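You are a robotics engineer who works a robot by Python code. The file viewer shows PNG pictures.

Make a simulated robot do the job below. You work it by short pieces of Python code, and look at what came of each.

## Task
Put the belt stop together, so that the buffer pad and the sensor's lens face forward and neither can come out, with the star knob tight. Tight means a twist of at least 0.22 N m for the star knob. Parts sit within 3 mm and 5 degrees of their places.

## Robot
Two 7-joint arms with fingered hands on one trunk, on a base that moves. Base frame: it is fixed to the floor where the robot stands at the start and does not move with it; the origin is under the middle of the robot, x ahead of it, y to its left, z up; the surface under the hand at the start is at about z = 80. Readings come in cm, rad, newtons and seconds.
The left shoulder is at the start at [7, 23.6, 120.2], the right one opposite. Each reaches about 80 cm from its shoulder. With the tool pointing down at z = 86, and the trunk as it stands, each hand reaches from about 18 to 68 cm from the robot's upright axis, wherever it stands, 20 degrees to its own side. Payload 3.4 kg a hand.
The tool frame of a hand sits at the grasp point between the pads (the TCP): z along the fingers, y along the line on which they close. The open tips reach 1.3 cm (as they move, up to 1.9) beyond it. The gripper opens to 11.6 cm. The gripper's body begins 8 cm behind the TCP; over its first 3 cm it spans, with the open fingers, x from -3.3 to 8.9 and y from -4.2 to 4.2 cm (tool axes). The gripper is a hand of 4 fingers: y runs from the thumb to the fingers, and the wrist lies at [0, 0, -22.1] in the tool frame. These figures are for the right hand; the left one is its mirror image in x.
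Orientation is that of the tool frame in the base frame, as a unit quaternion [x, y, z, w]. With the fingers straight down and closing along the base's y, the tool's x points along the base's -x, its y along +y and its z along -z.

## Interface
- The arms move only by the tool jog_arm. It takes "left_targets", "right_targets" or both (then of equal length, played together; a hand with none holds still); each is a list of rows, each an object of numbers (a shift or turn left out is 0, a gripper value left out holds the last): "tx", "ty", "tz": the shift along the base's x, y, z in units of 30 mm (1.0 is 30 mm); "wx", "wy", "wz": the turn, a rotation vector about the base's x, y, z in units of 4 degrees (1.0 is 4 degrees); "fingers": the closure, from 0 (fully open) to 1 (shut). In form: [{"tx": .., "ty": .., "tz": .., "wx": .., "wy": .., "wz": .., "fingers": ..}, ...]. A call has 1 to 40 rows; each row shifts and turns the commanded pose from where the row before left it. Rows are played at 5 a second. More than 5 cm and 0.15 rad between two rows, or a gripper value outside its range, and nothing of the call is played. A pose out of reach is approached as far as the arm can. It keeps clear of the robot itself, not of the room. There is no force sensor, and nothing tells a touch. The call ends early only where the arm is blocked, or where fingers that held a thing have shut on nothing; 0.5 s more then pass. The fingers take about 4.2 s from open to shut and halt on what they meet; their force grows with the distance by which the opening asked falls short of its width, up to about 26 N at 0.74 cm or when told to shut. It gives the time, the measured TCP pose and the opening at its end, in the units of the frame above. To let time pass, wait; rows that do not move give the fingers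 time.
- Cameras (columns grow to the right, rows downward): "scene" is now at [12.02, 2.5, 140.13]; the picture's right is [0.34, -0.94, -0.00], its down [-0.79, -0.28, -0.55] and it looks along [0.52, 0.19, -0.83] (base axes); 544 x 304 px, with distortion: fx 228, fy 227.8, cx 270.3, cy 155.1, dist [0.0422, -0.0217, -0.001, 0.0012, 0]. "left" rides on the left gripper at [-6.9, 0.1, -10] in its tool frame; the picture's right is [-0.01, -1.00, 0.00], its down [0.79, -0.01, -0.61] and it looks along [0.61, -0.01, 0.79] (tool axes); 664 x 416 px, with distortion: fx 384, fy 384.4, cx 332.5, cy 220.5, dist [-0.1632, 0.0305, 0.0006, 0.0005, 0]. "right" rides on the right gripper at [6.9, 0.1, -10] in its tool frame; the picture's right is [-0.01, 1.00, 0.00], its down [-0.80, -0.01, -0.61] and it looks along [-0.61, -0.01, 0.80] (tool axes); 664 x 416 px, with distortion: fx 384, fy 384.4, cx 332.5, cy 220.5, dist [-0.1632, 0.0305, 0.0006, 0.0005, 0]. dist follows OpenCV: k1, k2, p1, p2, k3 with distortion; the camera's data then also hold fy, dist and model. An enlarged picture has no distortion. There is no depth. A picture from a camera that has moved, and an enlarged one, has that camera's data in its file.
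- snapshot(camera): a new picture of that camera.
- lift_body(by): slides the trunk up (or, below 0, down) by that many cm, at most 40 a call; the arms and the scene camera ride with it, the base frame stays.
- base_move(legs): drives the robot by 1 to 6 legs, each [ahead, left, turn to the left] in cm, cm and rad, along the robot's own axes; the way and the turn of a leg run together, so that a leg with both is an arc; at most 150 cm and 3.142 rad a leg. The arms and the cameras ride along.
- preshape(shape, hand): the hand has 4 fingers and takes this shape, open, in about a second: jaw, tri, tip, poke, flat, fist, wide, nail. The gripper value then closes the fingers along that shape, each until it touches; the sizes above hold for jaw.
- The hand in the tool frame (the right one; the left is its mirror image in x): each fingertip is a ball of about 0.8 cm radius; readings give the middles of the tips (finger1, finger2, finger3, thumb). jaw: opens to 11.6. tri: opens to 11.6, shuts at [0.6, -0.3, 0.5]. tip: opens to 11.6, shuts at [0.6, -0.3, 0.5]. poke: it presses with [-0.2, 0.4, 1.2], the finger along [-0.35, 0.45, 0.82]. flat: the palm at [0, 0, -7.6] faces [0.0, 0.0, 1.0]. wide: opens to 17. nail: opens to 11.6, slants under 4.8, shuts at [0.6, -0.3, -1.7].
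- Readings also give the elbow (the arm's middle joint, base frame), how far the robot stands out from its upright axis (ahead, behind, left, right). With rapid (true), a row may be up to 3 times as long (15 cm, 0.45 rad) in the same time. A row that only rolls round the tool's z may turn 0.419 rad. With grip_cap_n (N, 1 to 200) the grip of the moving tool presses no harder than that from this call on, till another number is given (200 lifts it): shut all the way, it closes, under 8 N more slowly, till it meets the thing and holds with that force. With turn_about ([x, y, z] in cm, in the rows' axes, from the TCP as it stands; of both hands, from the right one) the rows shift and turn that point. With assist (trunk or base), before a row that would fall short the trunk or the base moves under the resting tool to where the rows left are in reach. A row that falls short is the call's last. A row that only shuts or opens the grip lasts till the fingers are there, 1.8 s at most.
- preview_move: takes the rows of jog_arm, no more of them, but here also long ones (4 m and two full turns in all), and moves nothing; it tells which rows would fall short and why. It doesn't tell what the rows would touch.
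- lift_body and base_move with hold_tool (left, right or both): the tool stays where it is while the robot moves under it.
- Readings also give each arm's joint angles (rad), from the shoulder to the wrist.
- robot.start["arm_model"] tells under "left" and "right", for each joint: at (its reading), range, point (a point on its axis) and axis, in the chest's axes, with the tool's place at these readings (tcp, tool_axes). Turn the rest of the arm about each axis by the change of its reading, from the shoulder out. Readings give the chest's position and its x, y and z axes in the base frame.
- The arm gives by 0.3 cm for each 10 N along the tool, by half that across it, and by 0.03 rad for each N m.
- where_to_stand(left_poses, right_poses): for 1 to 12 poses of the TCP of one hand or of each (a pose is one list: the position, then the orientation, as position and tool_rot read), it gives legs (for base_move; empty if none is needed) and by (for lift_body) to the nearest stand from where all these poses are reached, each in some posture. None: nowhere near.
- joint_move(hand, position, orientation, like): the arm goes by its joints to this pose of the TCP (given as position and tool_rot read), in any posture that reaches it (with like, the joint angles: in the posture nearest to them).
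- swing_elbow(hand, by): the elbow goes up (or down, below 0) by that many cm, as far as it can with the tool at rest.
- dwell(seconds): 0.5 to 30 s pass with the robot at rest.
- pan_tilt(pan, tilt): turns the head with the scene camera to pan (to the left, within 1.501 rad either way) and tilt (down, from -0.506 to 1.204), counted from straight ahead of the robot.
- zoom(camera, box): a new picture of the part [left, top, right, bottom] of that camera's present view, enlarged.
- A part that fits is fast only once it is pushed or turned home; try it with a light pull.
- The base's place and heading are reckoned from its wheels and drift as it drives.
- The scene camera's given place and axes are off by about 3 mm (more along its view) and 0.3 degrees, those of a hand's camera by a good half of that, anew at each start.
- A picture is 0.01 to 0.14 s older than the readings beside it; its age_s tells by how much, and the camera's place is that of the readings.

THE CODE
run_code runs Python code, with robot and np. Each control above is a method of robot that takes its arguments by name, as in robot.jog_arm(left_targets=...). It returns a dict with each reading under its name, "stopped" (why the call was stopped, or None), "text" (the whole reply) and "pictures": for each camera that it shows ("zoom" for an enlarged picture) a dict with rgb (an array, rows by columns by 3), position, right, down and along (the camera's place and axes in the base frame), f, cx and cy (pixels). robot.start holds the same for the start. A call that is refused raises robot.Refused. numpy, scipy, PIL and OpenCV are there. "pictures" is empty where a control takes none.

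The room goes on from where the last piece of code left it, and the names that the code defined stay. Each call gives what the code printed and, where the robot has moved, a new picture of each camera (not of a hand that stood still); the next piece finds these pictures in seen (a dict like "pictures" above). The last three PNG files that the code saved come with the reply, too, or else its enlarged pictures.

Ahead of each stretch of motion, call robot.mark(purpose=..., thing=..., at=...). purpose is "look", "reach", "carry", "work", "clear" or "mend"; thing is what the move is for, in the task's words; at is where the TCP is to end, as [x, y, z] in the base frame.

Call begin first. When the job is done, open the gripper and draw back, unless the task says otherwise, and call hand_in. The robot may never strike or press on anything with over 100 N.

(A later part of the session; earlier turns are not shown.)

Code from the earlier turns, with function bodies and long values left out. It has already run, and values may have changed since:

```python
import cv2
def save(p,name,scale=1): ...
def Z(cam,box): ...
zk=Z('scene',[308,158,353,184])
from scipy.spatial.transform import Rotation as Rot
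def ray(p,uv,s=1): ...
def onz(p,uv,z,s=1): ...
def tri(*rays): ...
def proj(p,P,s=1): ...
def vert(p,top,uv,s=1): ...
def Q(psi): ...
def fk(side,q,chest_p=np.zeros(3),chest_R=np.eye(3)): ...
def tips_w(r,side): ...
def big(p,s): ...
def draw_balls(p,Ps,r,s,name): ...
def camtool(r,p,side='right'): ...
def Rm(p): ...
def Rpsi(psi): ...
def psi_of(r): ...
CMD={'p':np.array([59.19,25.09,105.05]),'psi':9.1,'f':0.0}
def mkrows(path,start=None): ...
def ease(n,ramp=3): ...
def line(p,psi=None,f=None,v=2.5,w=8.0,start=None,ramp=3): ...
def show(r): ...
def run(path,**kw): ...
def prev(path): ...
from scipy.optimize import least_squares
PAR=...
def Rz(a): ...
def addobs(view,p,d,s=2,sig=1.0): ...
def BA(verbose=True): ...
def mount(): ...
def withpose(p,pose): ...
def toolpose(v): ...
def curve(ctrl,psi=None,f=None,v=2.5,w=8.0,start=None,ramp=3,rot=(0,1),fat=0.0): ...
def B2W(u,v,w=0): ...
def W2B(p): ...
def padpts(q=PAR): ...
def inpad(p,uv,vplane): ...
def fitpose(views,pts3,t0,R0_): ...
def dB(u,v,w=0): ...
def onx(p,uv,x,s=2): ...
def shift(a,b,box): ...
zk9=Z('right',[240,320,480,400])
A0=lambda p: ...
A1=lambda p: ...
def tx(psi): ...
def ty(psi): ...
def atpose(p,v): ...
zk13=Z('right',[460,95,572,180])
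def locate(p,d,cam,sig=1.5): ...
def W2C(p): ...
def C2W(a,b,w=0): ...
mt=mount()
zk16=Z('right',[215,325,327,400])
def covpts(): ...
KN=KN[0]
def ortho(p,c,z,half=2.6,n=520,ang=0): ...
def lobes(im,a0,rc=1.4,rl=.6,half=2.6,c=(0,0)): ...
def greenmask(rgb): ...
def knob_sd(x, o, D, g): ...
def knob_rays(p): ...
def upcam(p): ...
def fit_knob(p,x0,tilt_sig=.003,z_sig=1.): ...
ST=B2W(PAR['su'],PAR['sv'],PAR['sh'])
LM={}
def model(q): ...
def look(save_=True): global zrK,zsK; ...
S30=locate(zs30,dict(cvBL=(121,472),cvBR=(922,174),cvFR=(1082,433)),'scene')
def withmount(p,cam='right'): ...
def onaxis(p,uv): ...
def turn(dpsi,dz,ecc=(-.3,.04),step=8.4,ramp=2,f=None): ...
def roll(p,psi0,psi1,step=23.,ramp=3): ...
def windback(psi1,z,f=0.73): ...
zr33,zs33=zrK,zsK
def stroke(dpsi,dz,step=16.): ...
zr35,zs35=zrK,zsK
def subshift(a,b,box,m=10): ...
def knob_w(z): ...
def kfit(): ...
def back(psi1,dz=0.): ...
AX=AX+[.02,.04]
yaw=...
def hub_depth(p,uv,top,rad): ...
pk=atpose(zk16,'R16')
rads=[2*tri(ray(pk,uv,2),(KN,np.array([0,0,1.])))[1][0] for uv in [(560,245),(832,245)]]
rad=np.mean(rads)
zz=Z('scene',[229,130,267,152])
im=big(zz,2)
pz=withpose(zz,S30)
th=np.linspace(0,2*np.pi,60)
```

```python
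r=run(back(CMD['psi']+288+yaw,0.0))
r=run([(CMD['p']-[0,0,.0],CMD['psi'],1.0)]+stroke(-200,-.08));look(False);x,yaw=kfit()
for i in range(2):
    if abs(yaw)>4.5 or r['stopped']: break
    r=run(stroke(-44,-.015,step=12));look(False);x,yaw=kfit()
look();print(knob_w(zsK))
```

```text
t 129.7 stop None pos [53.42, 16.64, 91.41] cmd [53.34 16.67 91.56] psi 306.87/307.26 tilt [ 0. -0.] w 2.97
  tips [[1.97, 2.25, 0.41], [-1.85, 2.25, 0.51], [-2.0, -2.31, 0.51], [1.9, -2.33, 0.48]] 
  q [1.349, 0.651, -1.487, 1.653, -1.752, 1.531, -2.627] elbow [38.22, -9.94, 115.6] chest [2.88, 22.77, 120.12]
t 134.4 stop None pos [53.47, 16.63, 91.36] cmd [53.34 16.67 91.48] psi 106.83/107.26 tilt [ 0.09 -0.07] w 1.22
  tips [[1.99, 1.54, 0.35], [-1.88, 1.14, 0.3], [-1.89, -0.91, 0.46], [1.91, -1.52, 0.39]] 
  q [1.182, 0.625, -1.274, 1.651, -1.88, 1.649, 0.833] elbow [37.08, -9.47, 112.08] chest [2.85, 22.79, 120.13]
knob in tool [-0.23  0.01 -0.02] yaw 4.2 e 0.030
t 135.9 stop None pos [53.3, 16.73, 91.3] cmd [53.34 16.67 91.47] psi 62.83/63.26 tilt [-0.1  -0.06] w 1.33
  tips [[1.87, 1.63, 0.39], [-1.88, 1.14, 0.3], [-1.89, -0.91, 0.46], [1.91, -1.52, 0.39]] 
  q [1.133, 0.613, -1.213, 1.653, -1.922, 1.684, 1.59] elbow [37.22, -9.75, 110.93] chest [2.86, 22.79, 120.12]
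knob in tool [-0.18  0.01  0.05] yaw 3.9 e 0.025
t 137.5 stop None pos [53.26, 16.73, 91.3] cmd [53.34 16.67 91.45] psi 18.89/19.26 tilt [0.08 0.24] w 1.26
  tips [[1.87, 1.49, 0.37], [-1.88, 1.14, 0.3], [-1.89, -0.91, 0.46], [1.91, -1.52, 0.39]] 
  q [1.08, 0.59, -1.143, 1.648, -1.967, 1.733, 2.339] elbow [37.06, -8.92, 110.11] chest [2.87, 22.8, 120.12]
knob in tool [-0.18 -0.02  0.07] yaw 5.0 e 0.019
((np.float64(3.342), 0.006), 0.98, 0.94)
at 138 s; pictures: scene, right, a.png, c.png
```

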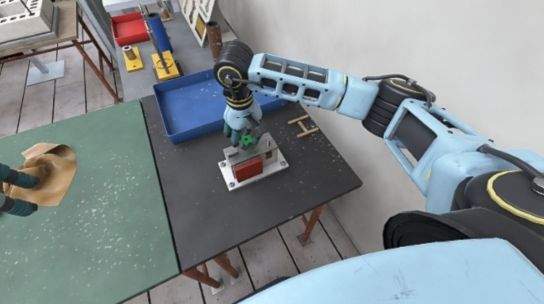

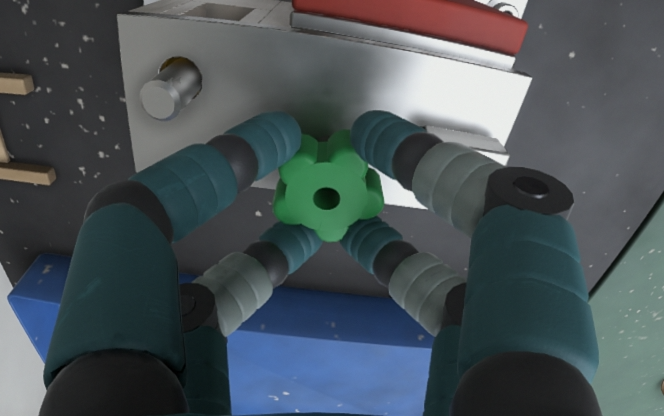

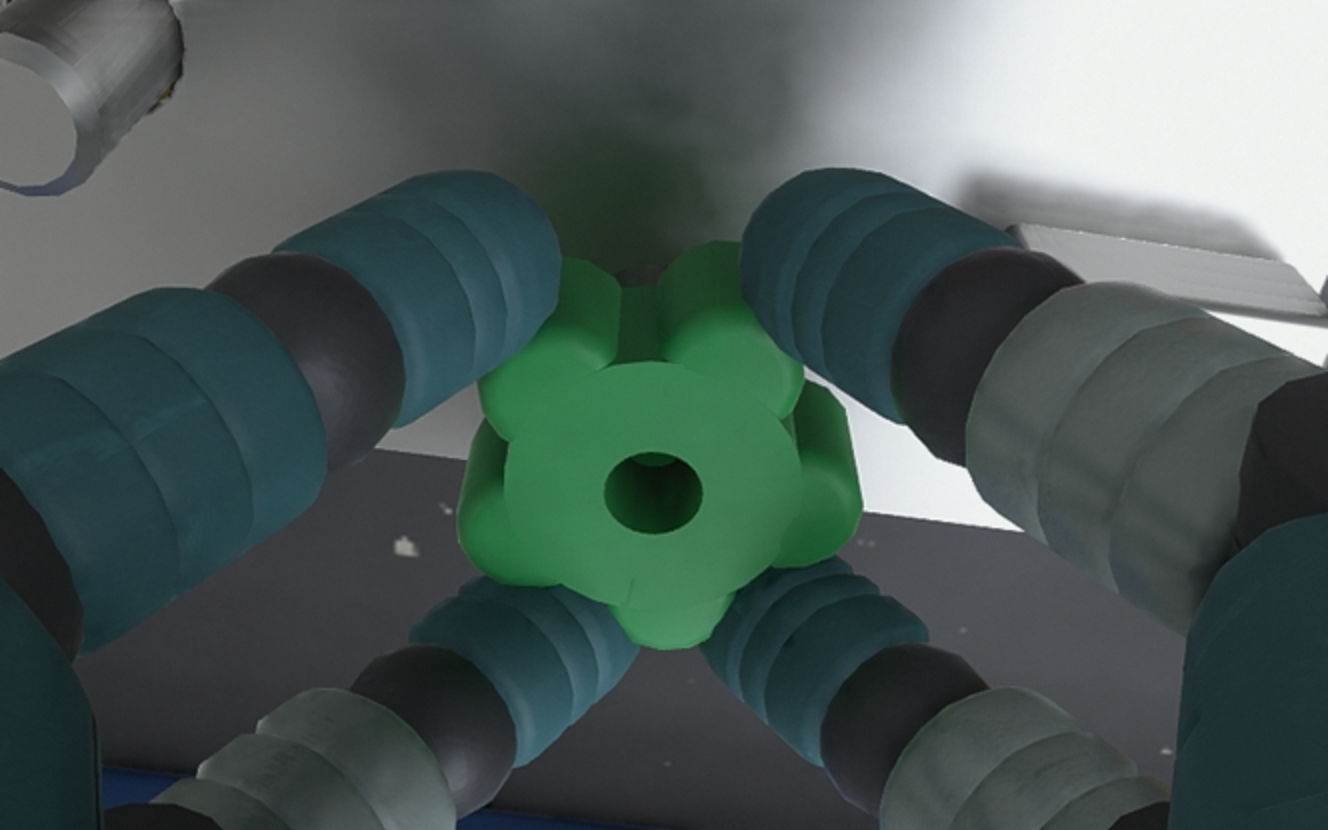

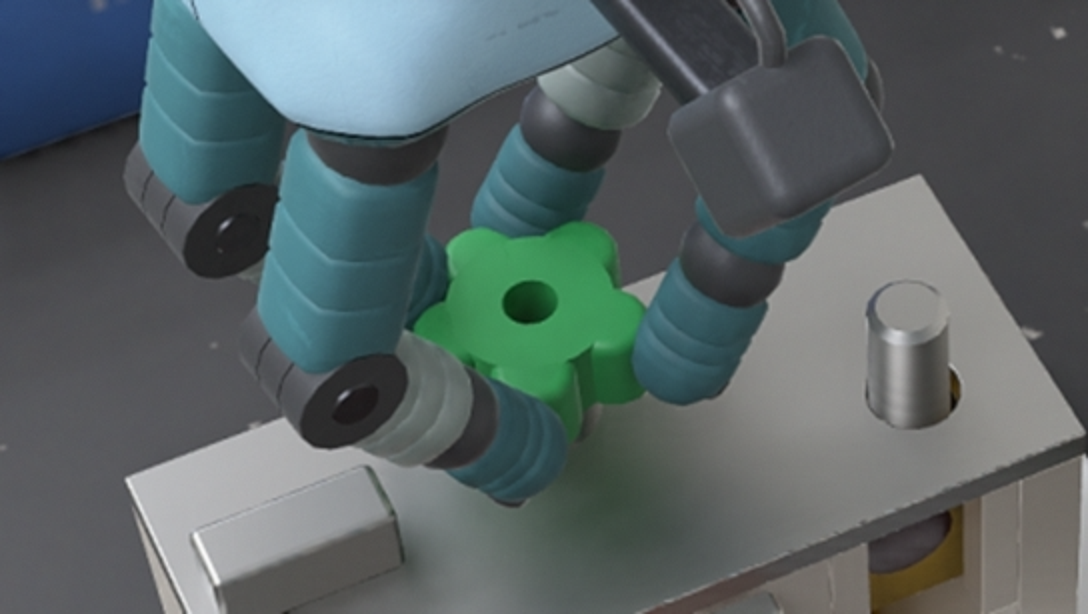

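```python
r=run(stroke(-22,0,step=6));look();x,yaw=kfit();print(knob_w(zsK))
```

```text
t 139.1 stop None pos [53.27, 16.74, 91.28] cmd [53.34 16.67 91.45] psi 357.14/357.26 tilt [0.12 0.23] w 1.26
  tips [[1.87, 1.49, 0.37], [-1.88, 1.14, 0.3], [-1.89, -0.91, 0.46], [1.81, -1.48, 0.51]] 
  q [1.07, 0.581, -1.127, 1.646, -1.977, 1.744, 2.717] elbow [37.09, -8.71, 109.62] chest [2.92, 22.7, 120.08]
knob in tool [-0.18  0.03  0.08] yaw 5.3 e 0.016
((np.float64(3.354), 0.008), 0.75, 0.93)
at 139 s; pictures: scene, right, a.png, c.png
```

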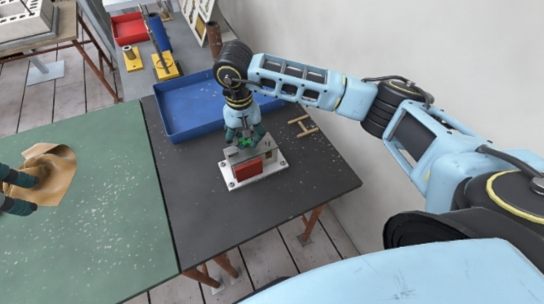

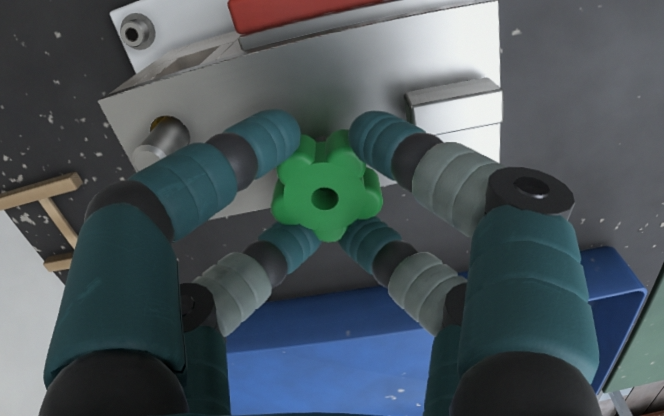

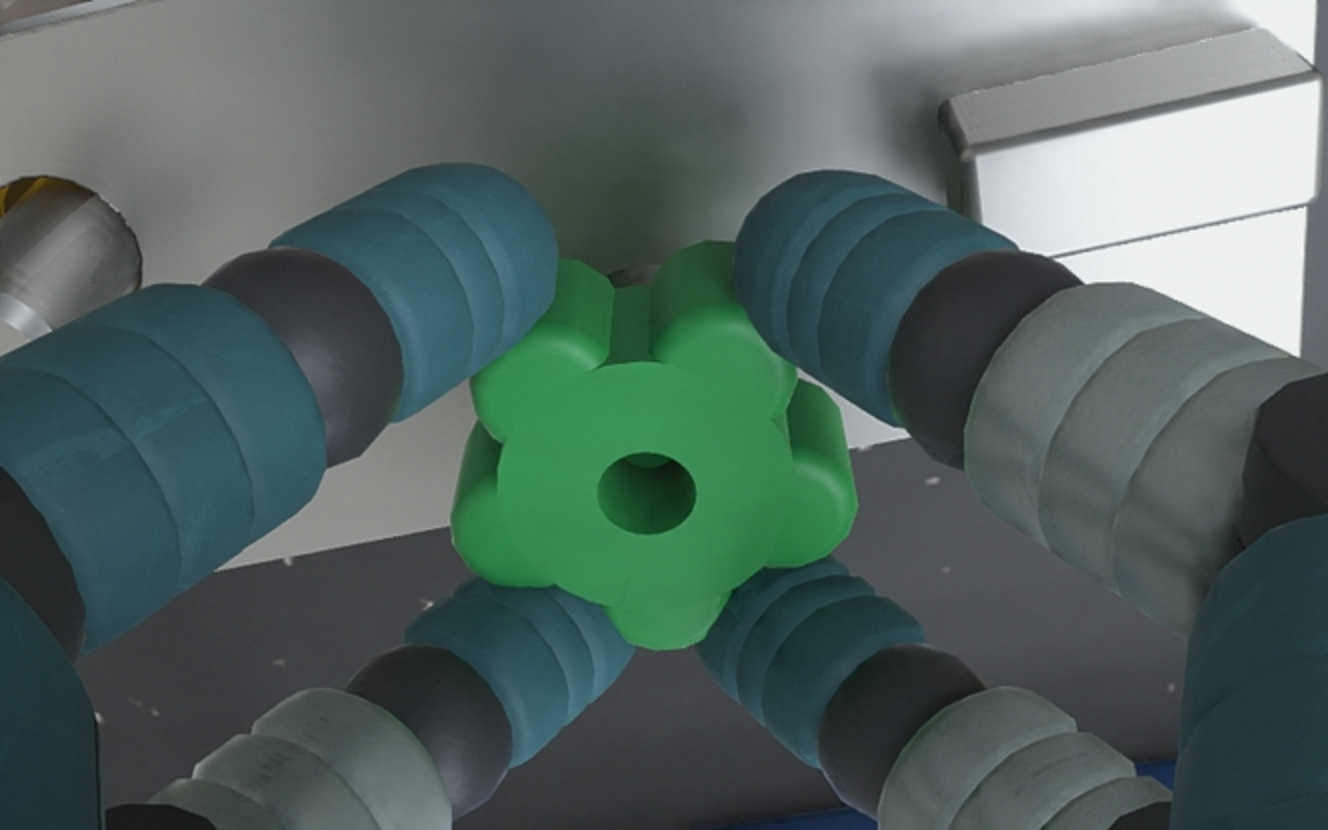

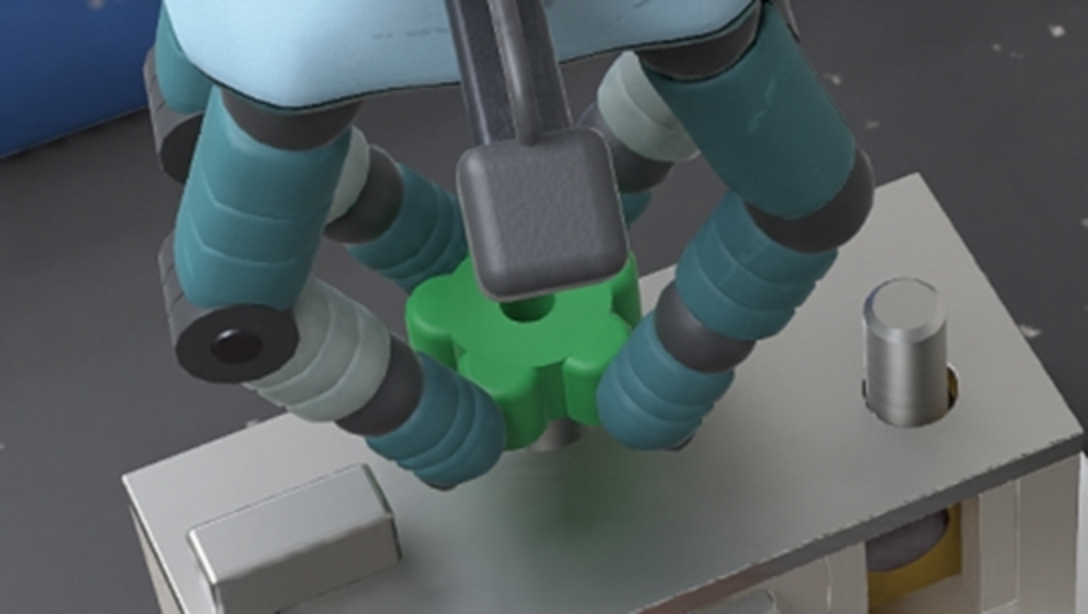

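```python
z0=CMD['p'][2];psi1=CMD['psi']+216+5
pa=[(CMD['p'],CMD['psi'],0.75),(np.r_[AX,z0+.45],CMD['psi']+3,None)]+roll(np.r_[AX,z0+.45],CMD['psi']+3,psi1,ramp=2)+[(np.r_[AX,z0+.05],psi1,None)]
r=run(pa);look(False);x,yaw0=kfit()
TR=[]
def rec():
    x,yaw=kfit();ps=psi_of(r)[0];pc=psi_of({'right_tool_rot':Rot.from_matrix(Rm(withmount(zrK))@mt[1].T).as_quat()})[0]
    TR.append((CMD['psi'],ps-CMD['psi'],pc-CMD['psi'],yaw,ps+yaw));print('lag %.2f %.2f knob angle %.1f'%(TR[-1][1],TR[-1][2],TR[-1][4]));return yaw
r=run([(CMD['p'],CMD['psi'],1.0)]+stroke(-20,-.01,step=7),grip_cap_n=14);look(False);yaw=rec()
for i in range(8):
    if abs(yaw-yaw0)>4.5 or r['stopped'] or TR[-1][1]>0.25: break
    r=run(stroke(-20,-.007,step=7));look(False);yaw=rec()
look()
```

```text
t 143.0 stop None pos [53.38, 16.71, 91.39] cmd [53.34 16.67 91.5 ] psi 217.92/218.26 tilt [-0.03 -0.25] w 3.01
  tips [[1.92, 2.35, 0.37], [-1.93, 2.18, 0.45], [-1.93, -2.33, 0.5], [1.81, -2.32, 0.4]] 
  q [1.286, 0.646, -1.405, 1.653, -1.796, 1.576, -1.086] elbow [38.15, -10.3, 113.88] chest [2.92, 22.71, 120.08]
knob in tool [-0.1   0.06 -0.02] yaw 0.5 e 0.023
t 145.9 stop None pos [53.34, 16.78, 91.31] cmd [53.34 16.67 91.49] psi 197.95/198.26 tilt [ 0. -0.] w 1.58
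  tips [[1.89, 1.36, 0.29], [-2.02, 0.97, 0.37], [-1.94, -1.04, 0.34], [1.89, -1.57, 0.28]] 
  q [1.271, 0.642, -1.388, 1.649, -1.812, 1.588, -0.74] elbow [38.06, -10.11, 113.69] chest [2.92, 22.73, 120.08]
knob in tool [-0.16  0.09  0.05] yaw 3.3 e 0.016
lag -0.32 -0.46 knob angle 201.2
t 147.3 stop None pos [53.34, 16.6, 91.33] cmd [53.34 16.67 91.48] psi 177.94/178.26 tilt [0.12 0.11] w 1.52
  tips [[1.92, 1.14, 0.37], [-2.02, 0.97, 0.37], [-1.84, -0.9, 0.46], [1.99, -1.36, 0.21]] 
  q [1.253, 0.639, -1.365, 1.648, -1.824, 1.604, -0.396] elbow [38.05, -9.77, 113.13] chest [2.96, 22.68, 120.08]
knob in tool [-0.18  0.17  0.05] yaw 9.3 e 0.019
lag -0.32 -0.27 knob angle 187.2
at 147 s; pictures: scene, right, a.png, c.png
```

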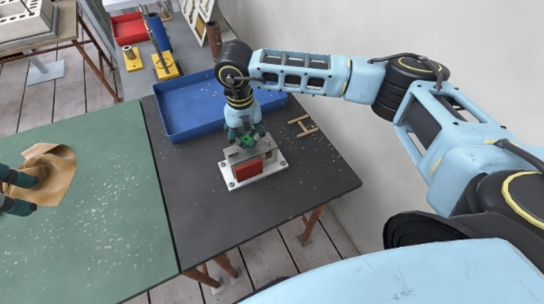

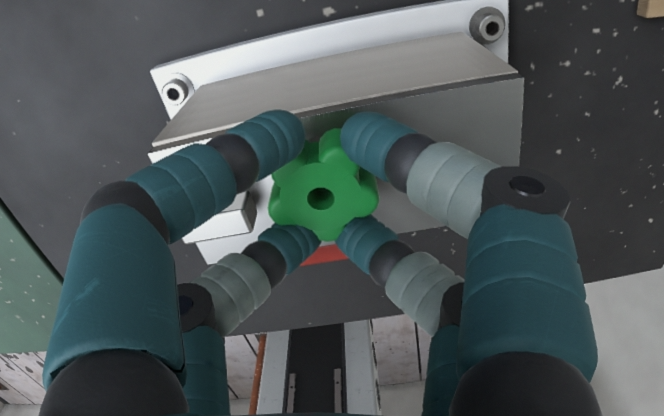

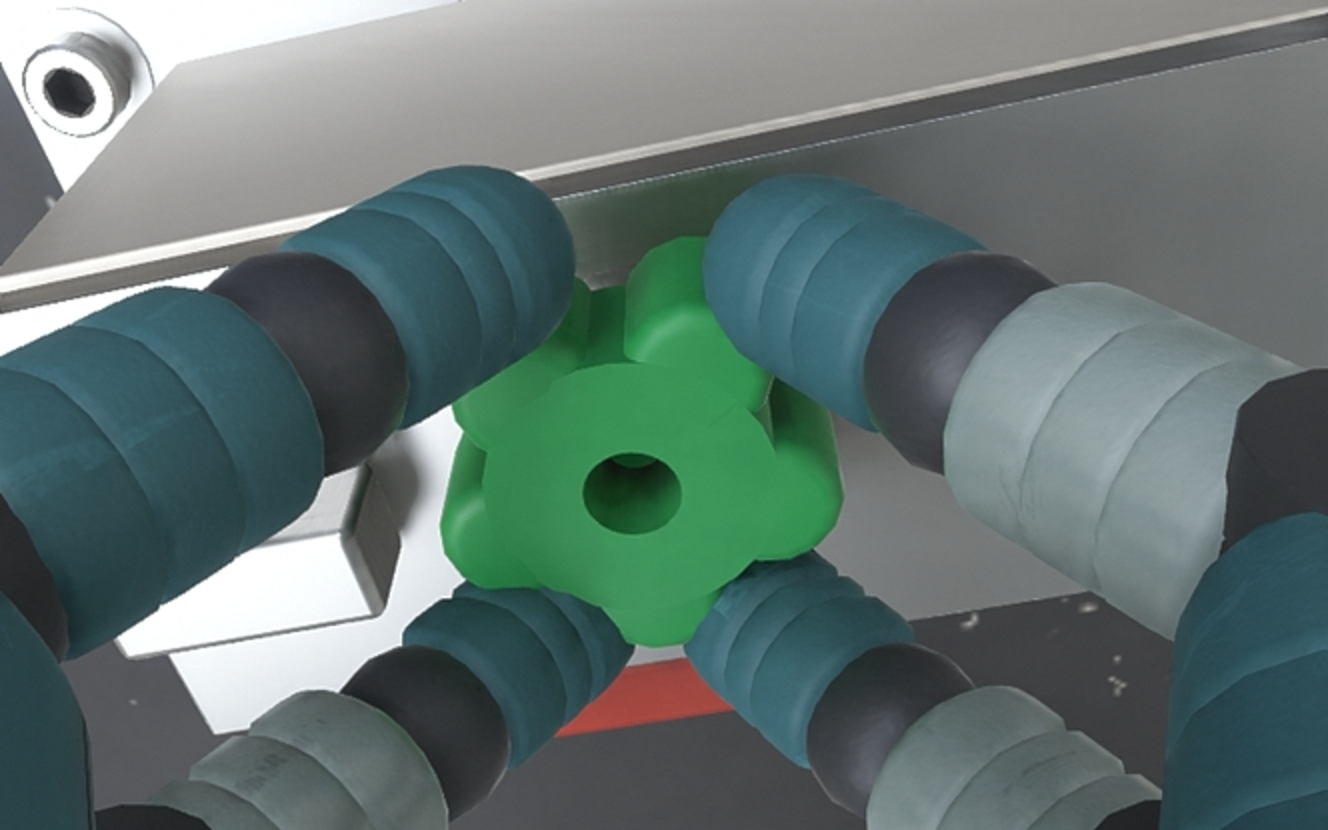

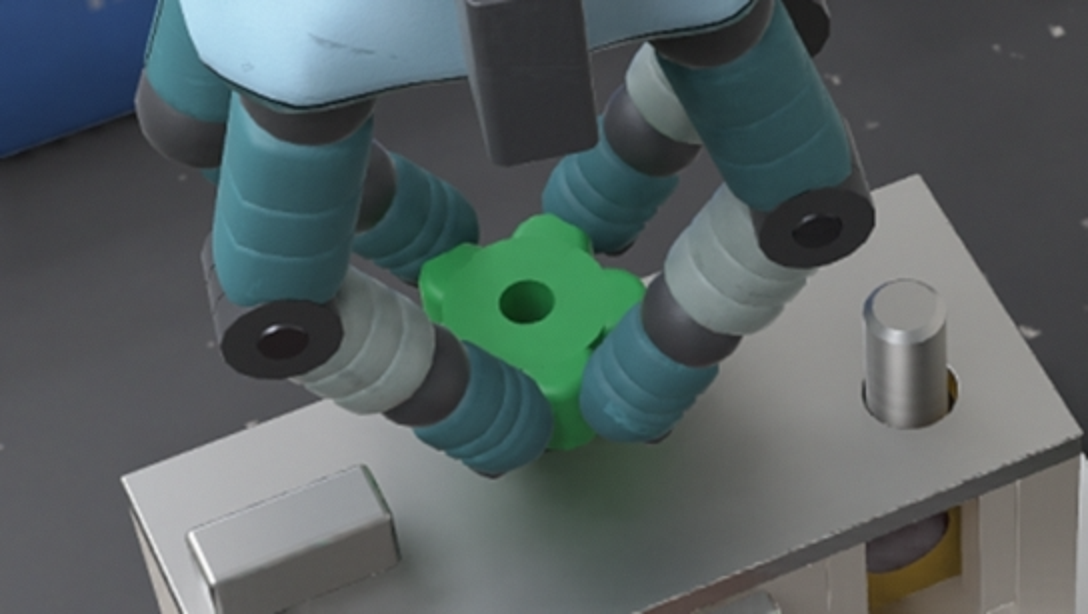

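```python
WZ=[Z('right',[120,0,540,260])]
r=run(stroke(-10,0,step=4),grip_cap_n=22);look();yaw=rec()
WZ.append(Z('right',[120,0,540,260]));save(WZ[-1],'b.png',2)
```

```text
t 148.6 stop None pos [53.32, 16.33, 91.25] cmd [53.34 16.67 91.48] psi 168.18/168.26 tilt [ 0.33 -0.15] w 1.26
  tips [[1.88, 0.97, 0.26], [-2.02, 0.97, 0.37], [-1.84, -0.9, 0.46], [1.93, -0.44, -0.24]] 
  q [1.243, 0.641, -1.353, 1.649, -1.827, 1.606, -0.23] elbow [38.07, -9.76, 112.96] chest [2.97, 22.52, 120.19]
knob in tool [-0.54  0.26 -0.29] yaw 7.7 e 0.099
lag -0.08 -0.08 knob angle 175.8
at 149 s; pictures: scene, right, a.png, c.png, b.png
```

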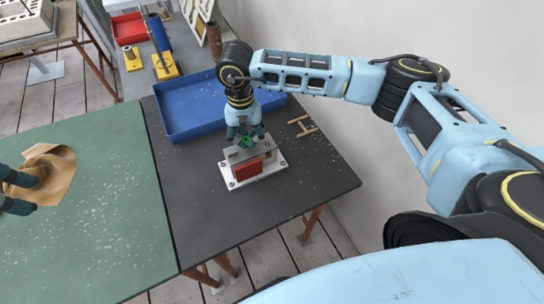

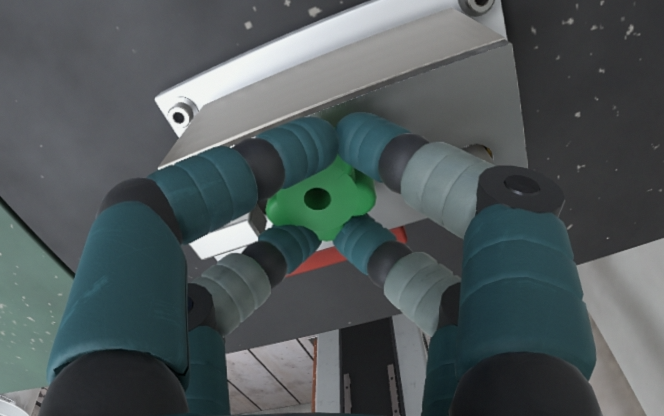

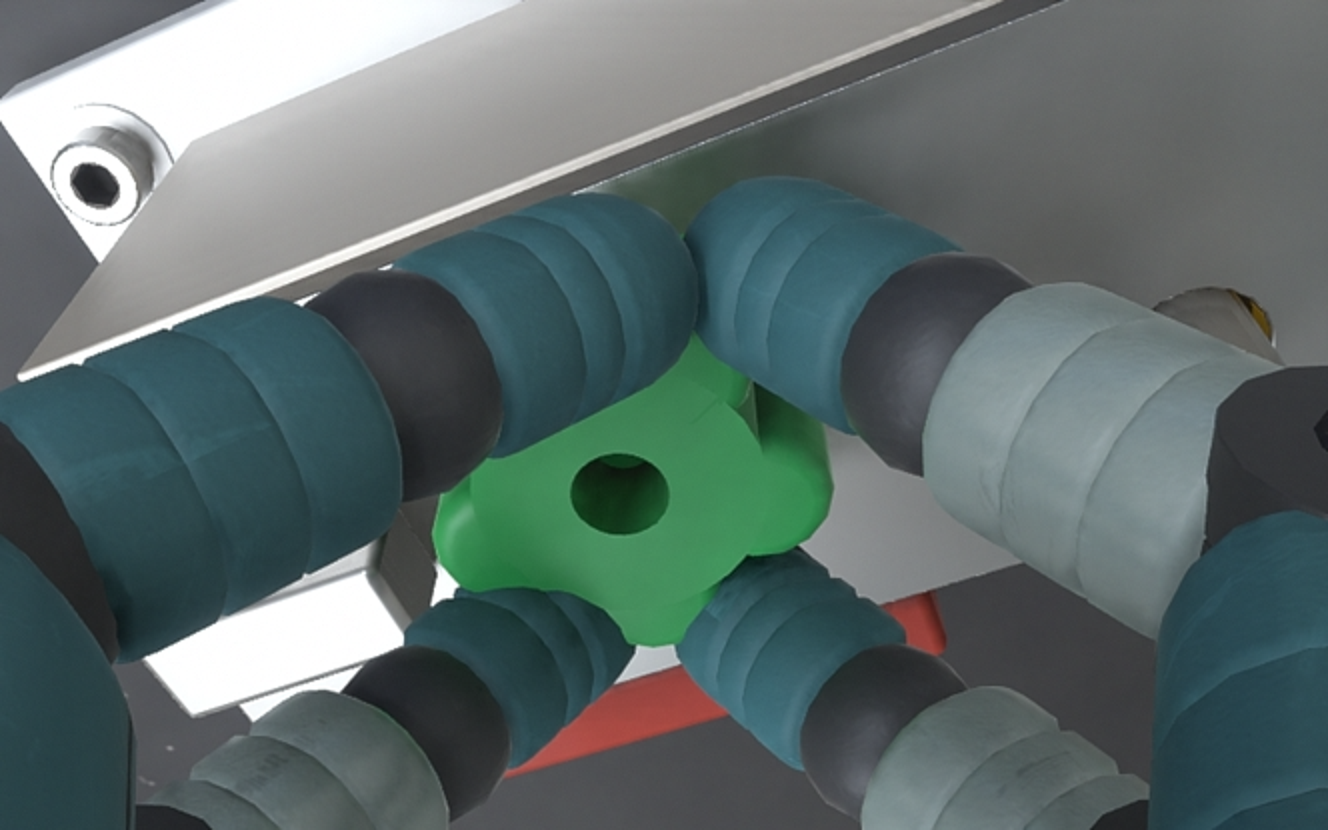

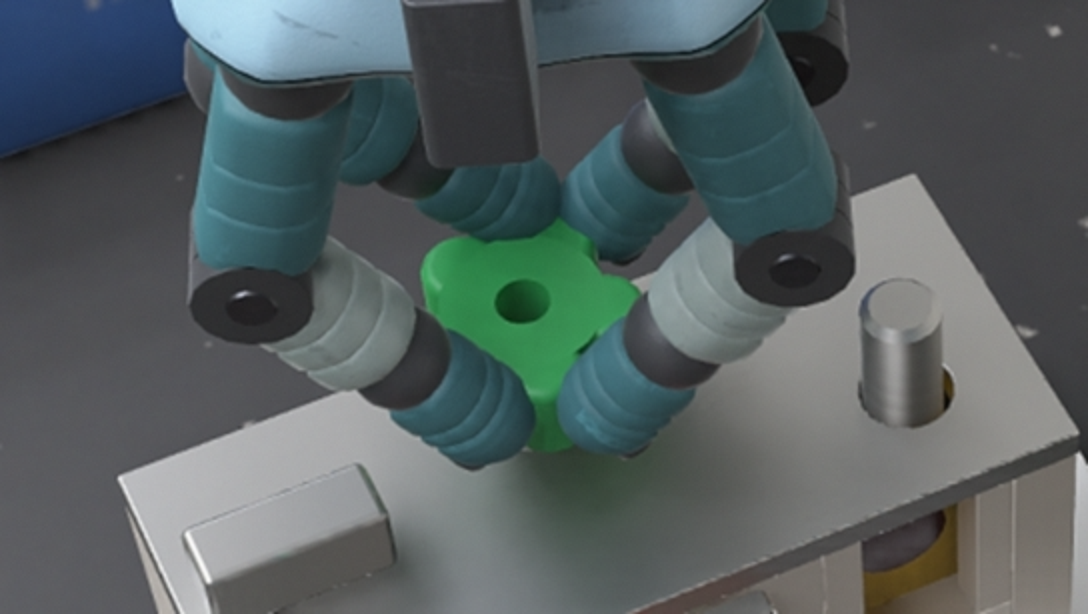

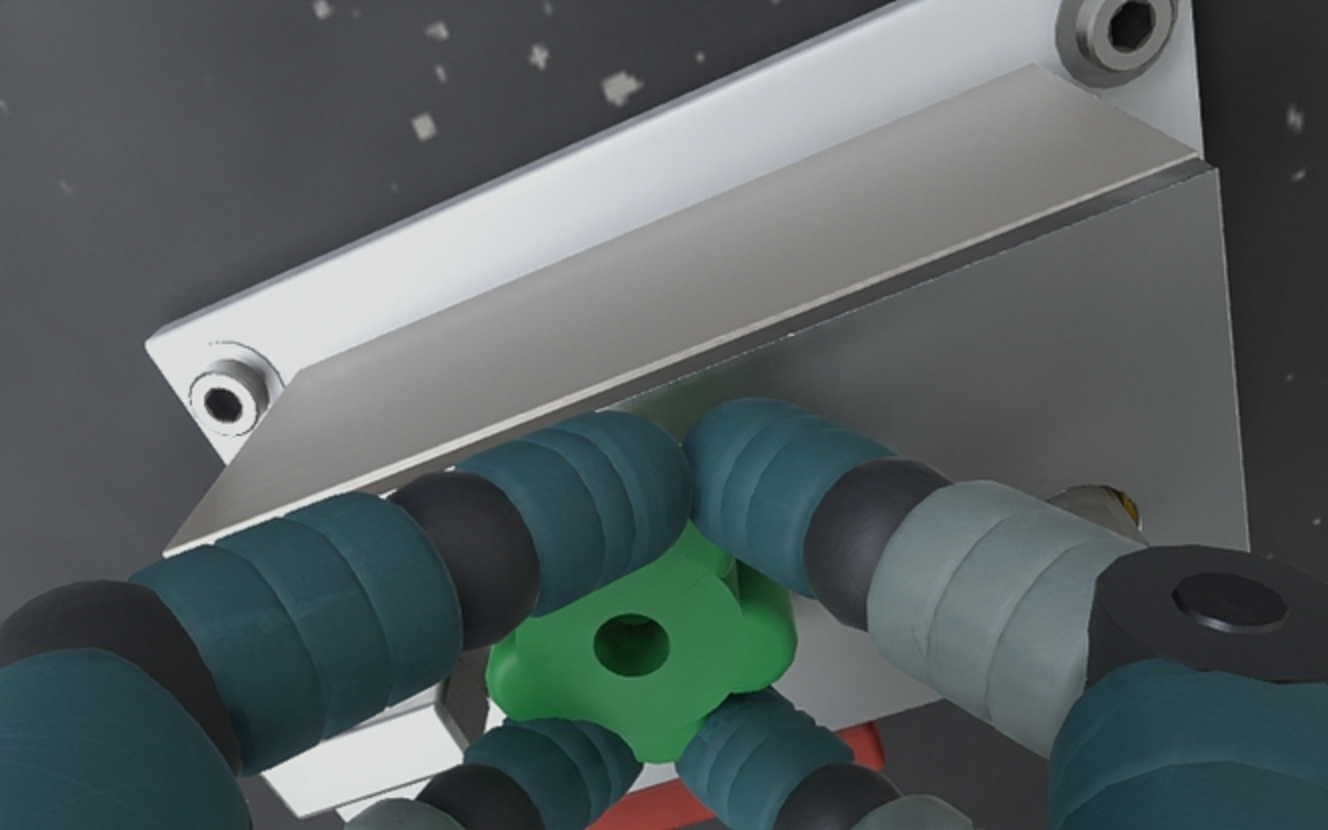

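```python
def track(a,b,pts3,pose,half=14,m=24):
    """camera motion between two enlargements of the same box, from fixed points"""
    pa=withpose(a,pose);uv=proj(pa,pts3);P3=[];U=[]
    pad=lambda p:{'rgb':cv2.copyMakeBorder(p['rgb'],50,50,50,50,cv2.BORDER_REPLICATE)}
    A,Bq=pad(a),pad(b)
    for X,(u,v) in zip(pts3,uv):
        if not(8<u<656 and 8<v<407): continue
        i,j=int(round(u))+50,int(round(v))+50
        d,mx=subshift(A,Bq,(i-half,max(j-half,52),i+half,j+half),m=m)
        if mx>.93 and np.isfinite(d).all(): P3.append(X);U.append(np.array([u,v])+d)
    P3=np.array(P3);U=np.array(U);t,R=pose;Rt=R@mt[1].T;tt=t-Rt@mt[0]
    def ps(x): 
        D=Rot.from_rotvec(x[3:]).as_matrix();return tt+x[:3]+D@(t-tt),D@R
    s=least_squares(lambda x:np.r_[(proj(withpose(b,ps(x)),P3)-U).ravel()/.15,x[3:5]/.005],np.zeros(6))
    print(len(P3),'pts; tcp shift (tool)',(s.x[:3]@Rt).round(3).tolist(),'turn deg',np.degrees(s.x[3:]).round(3).tolist(),'rms px %.2f'%(np.sqrt((s.fun[:-2]**2).mean())*.15))
    return s.x
LM['BL0']=B2W(PAR['D'],PAR['L'],-PAR['H'])
PW=locate(WZ[1],dict(bBL=(221,405),bBR=(1132,24),BL=(163,552),BR=(1198,154),BR0=(1034,64),BL0=(301,369)),'right')
W=model(PAR);FIX=np.array([W[k] for k in ('bBL','bBR','BR','BR0','BL0')]+[onz(withpose(WZ[1],PW),uv,80.1,2) for uv in [(424,126),(620,88),(539,55),(1296,120),(1297,175)]]+[onz(withpose(WZ[1],PW),(148,345),81.15,2)])
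robot.mark(purpose='mend',thing='star knob',at=(ST+[0,0,.7]).round(2).tolist())
r=run([(CMD['p'],CMD['psi'],0.70)])
WZ.append(Z('right',[120,0,540,260]));track(WZ[1],WZ[2],FIX,PW)
look();yaw=rec();print(knob_w(zsK));save(WZ[-1],'b.png',2)
```

```text
locate rms 1.5269539195673547 [ 2.49 -1.34  0.    0.11 -0.24 -0.83]
t 150.4 stop None pos [53.33, 16.52, 91.29] cmd [53.34 16.67 91.48] psi 167.83/168.26 tilt [ 0.22 -0.14] w 3.61
  tips [[1.88, 2.58, 0.51], [-1.89, 2.52, 0.46], [-1.83, -2.65, 0.4], [1.93, -2.58, 0.57]] 
  q [1.244, 0.639, -1.353, 1.649, -1.829, 1.607, -0.22] elbow [38.16, -9.67, 113.23] chest [2.94, 22.55, 120.18]
11 pts; tcp shift (tool) [-0.041, -0.097, -0.076] turn deg [0.065, -0.105, -0.415] rms px 0.15
knob in tool [-0.14  0.17  0.  ] yaw 13.2 e 0.023
lag -0.44 -0.47 knob angle 181.0
((np.float64(3.376), 0.0), 0.99, 0.67)
at 150 s; pictures: scene, right, a.png, c.png, b.png
```

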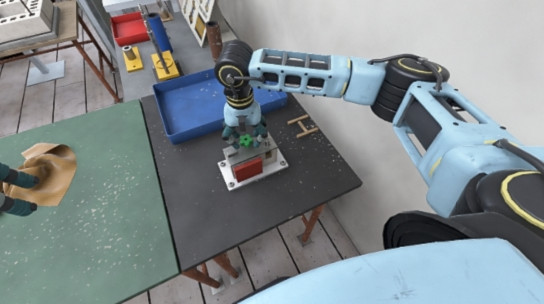

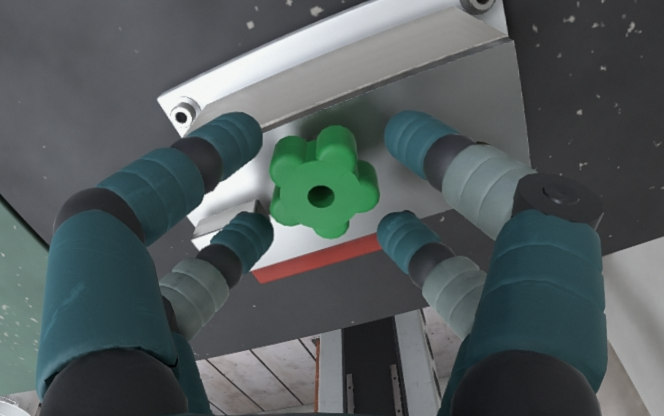

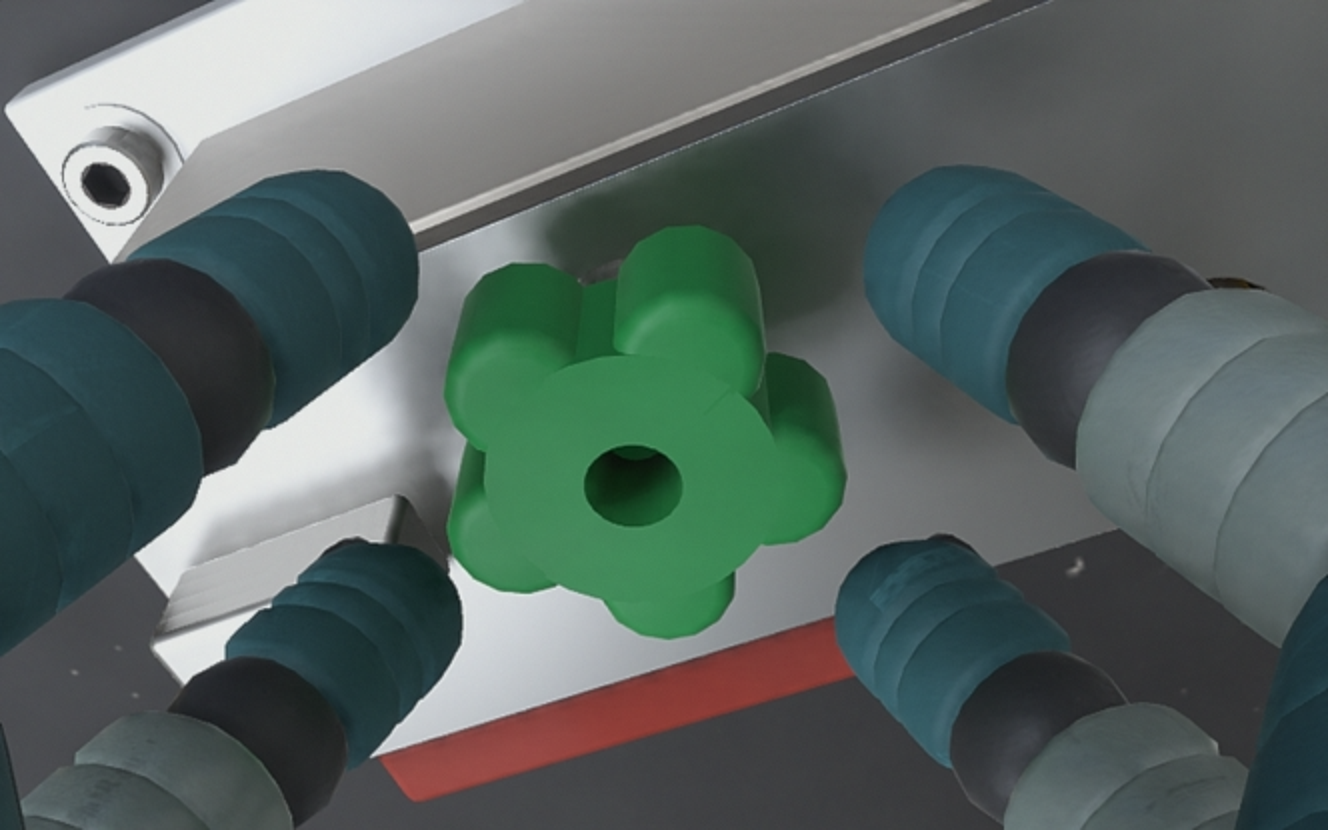

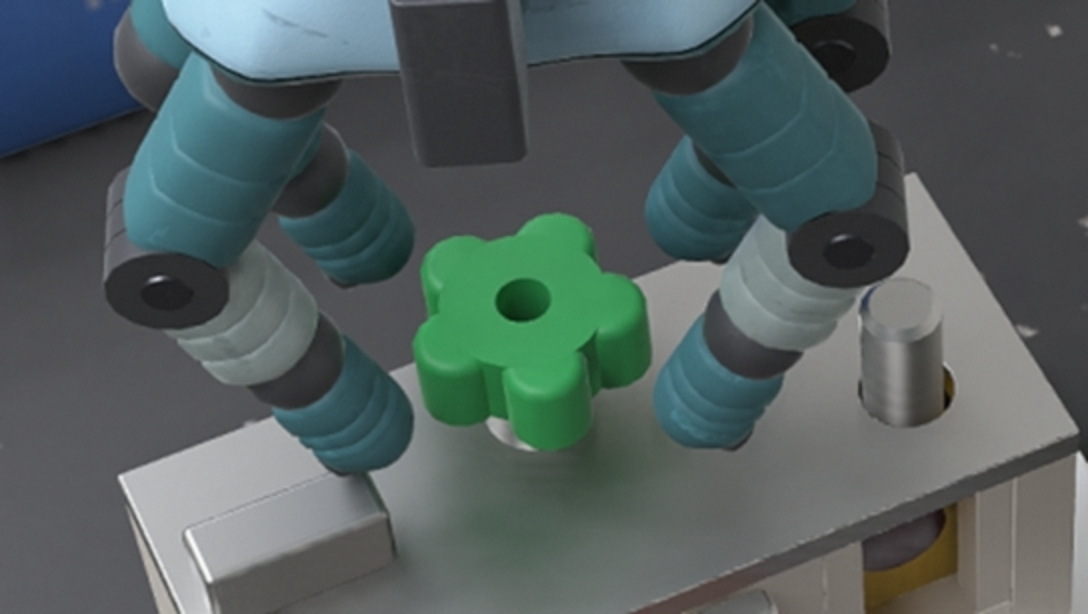

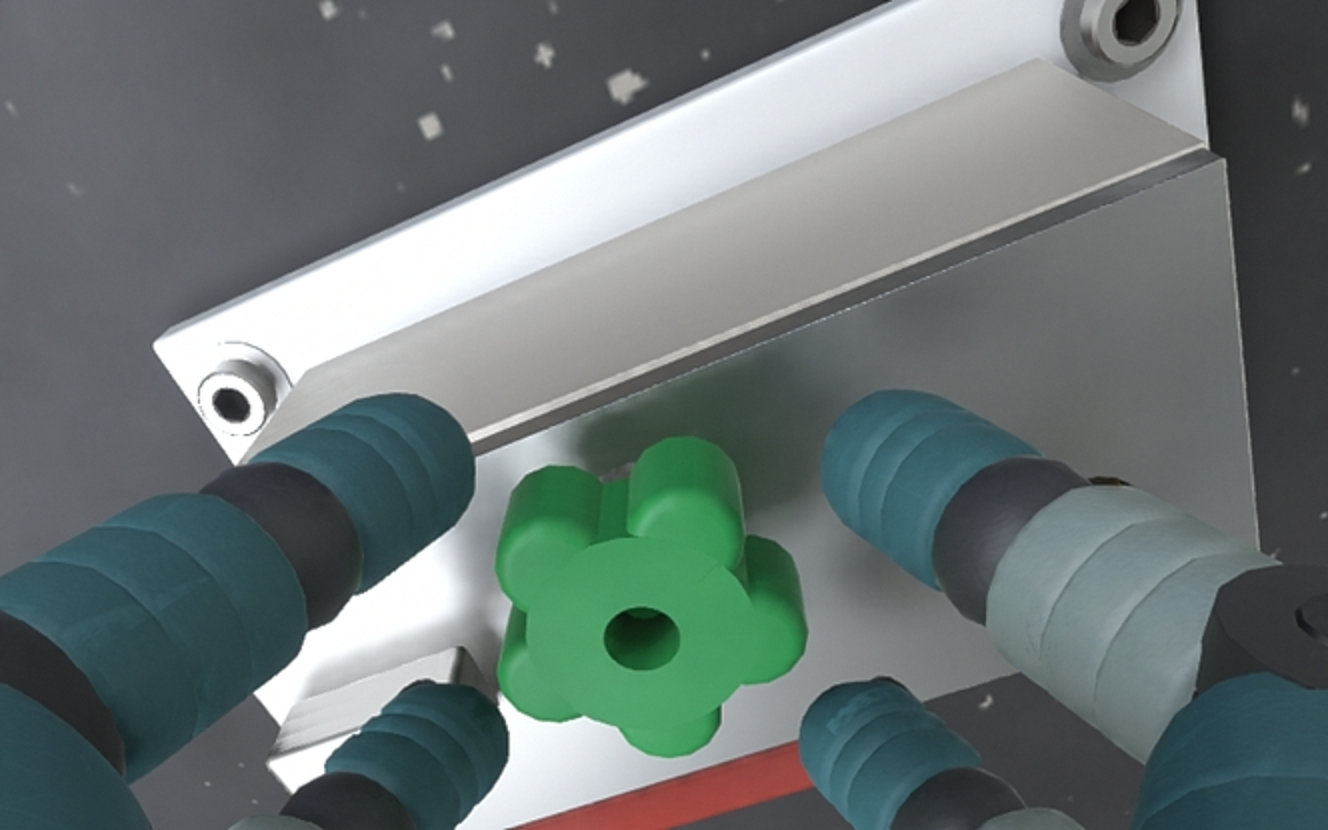

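```python
robot.mark(purpose='work',thing='star knob',at=(ST+[-1.3,0,.5]).round(2).tolist())
axis=CMD['p']+(-0.12*tx(CMD['psi'])-0.16*ty(CMD['psi']));print(axis)
psiT=181.35;p=axis-1.28*tx(psiT)+[0,0,-.28]
p0=CMD['p'].copy();ps0=CMD['psi']
r=run([(p0+(p-p0)*[.3,.3,-.5],ps0+.3*(psiT-ps0),None),(p0+(p-p0)*[.75,.75,-.3],ps0+.75*(psiT-ps0),None),(p,psiT,0.73)])
look(False);x,e,n=fit_knob(upcam(zrK),[1.28,0,.3,np.pi,0,0]);print(x[:3],np.degrees(x[3]),e);save(zrK,'b.png',2)
WZ.append(Z('right',[120,0,540,260]))
if abs(x[0]-1.25)<.2 and abs(x[1])<.15:
    r=run([(p,psiT,1.0),(p,psiT,None)],grip_cap_n=24)
    WZ.append(Z('right',[120,0,540,260]))
look()
```

```text
[53.25 16.85 91.48]
t 151.5 stop None pos [51.95, 16.8, 91.04] cmd [51.97 16.82 91.2 ] psi 181.03/181.35 tilt [0.11 0.  ] w 3.18
  tips [[1.9, 2.34, 0.37], [-1.88, 2.31, 0.37], [-1.91, -2.33, 0.41], [1.89, -2.33, 0.46]] 
  q [1.243, 0.654, -1.372, 1.709, -1.827, 1.6, -0.407] elbow [37.7, -10.29, 113.1] chest [2.99, 22.69, 120.2]
[ 1.29 -0.13  0.32] 180.2207027207112 0.023796067863537267
t 153.9 stop None pos [52.09, 16.92, 90.96] cmd [51.97 16.82 91.2 ] psi 181.03/181.35 tilt [0.11 0.  ] w 1.59
  tips [[1.96, 1.97, 0.36], [-1.89, 0.44, 0.45], [-1.87, -0.63, 0.42], [1.94, -1.74, 0.23]] 
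  q [1.243, 0.654, -1.372, 1.707, -1.827, 1.599, -0.408] elbow [37.39, -10.53, 112.94] chest [3.11, 22.61, 120.17]
at 154 s; pictures: scene, right, b.png, a.png, c.png
```

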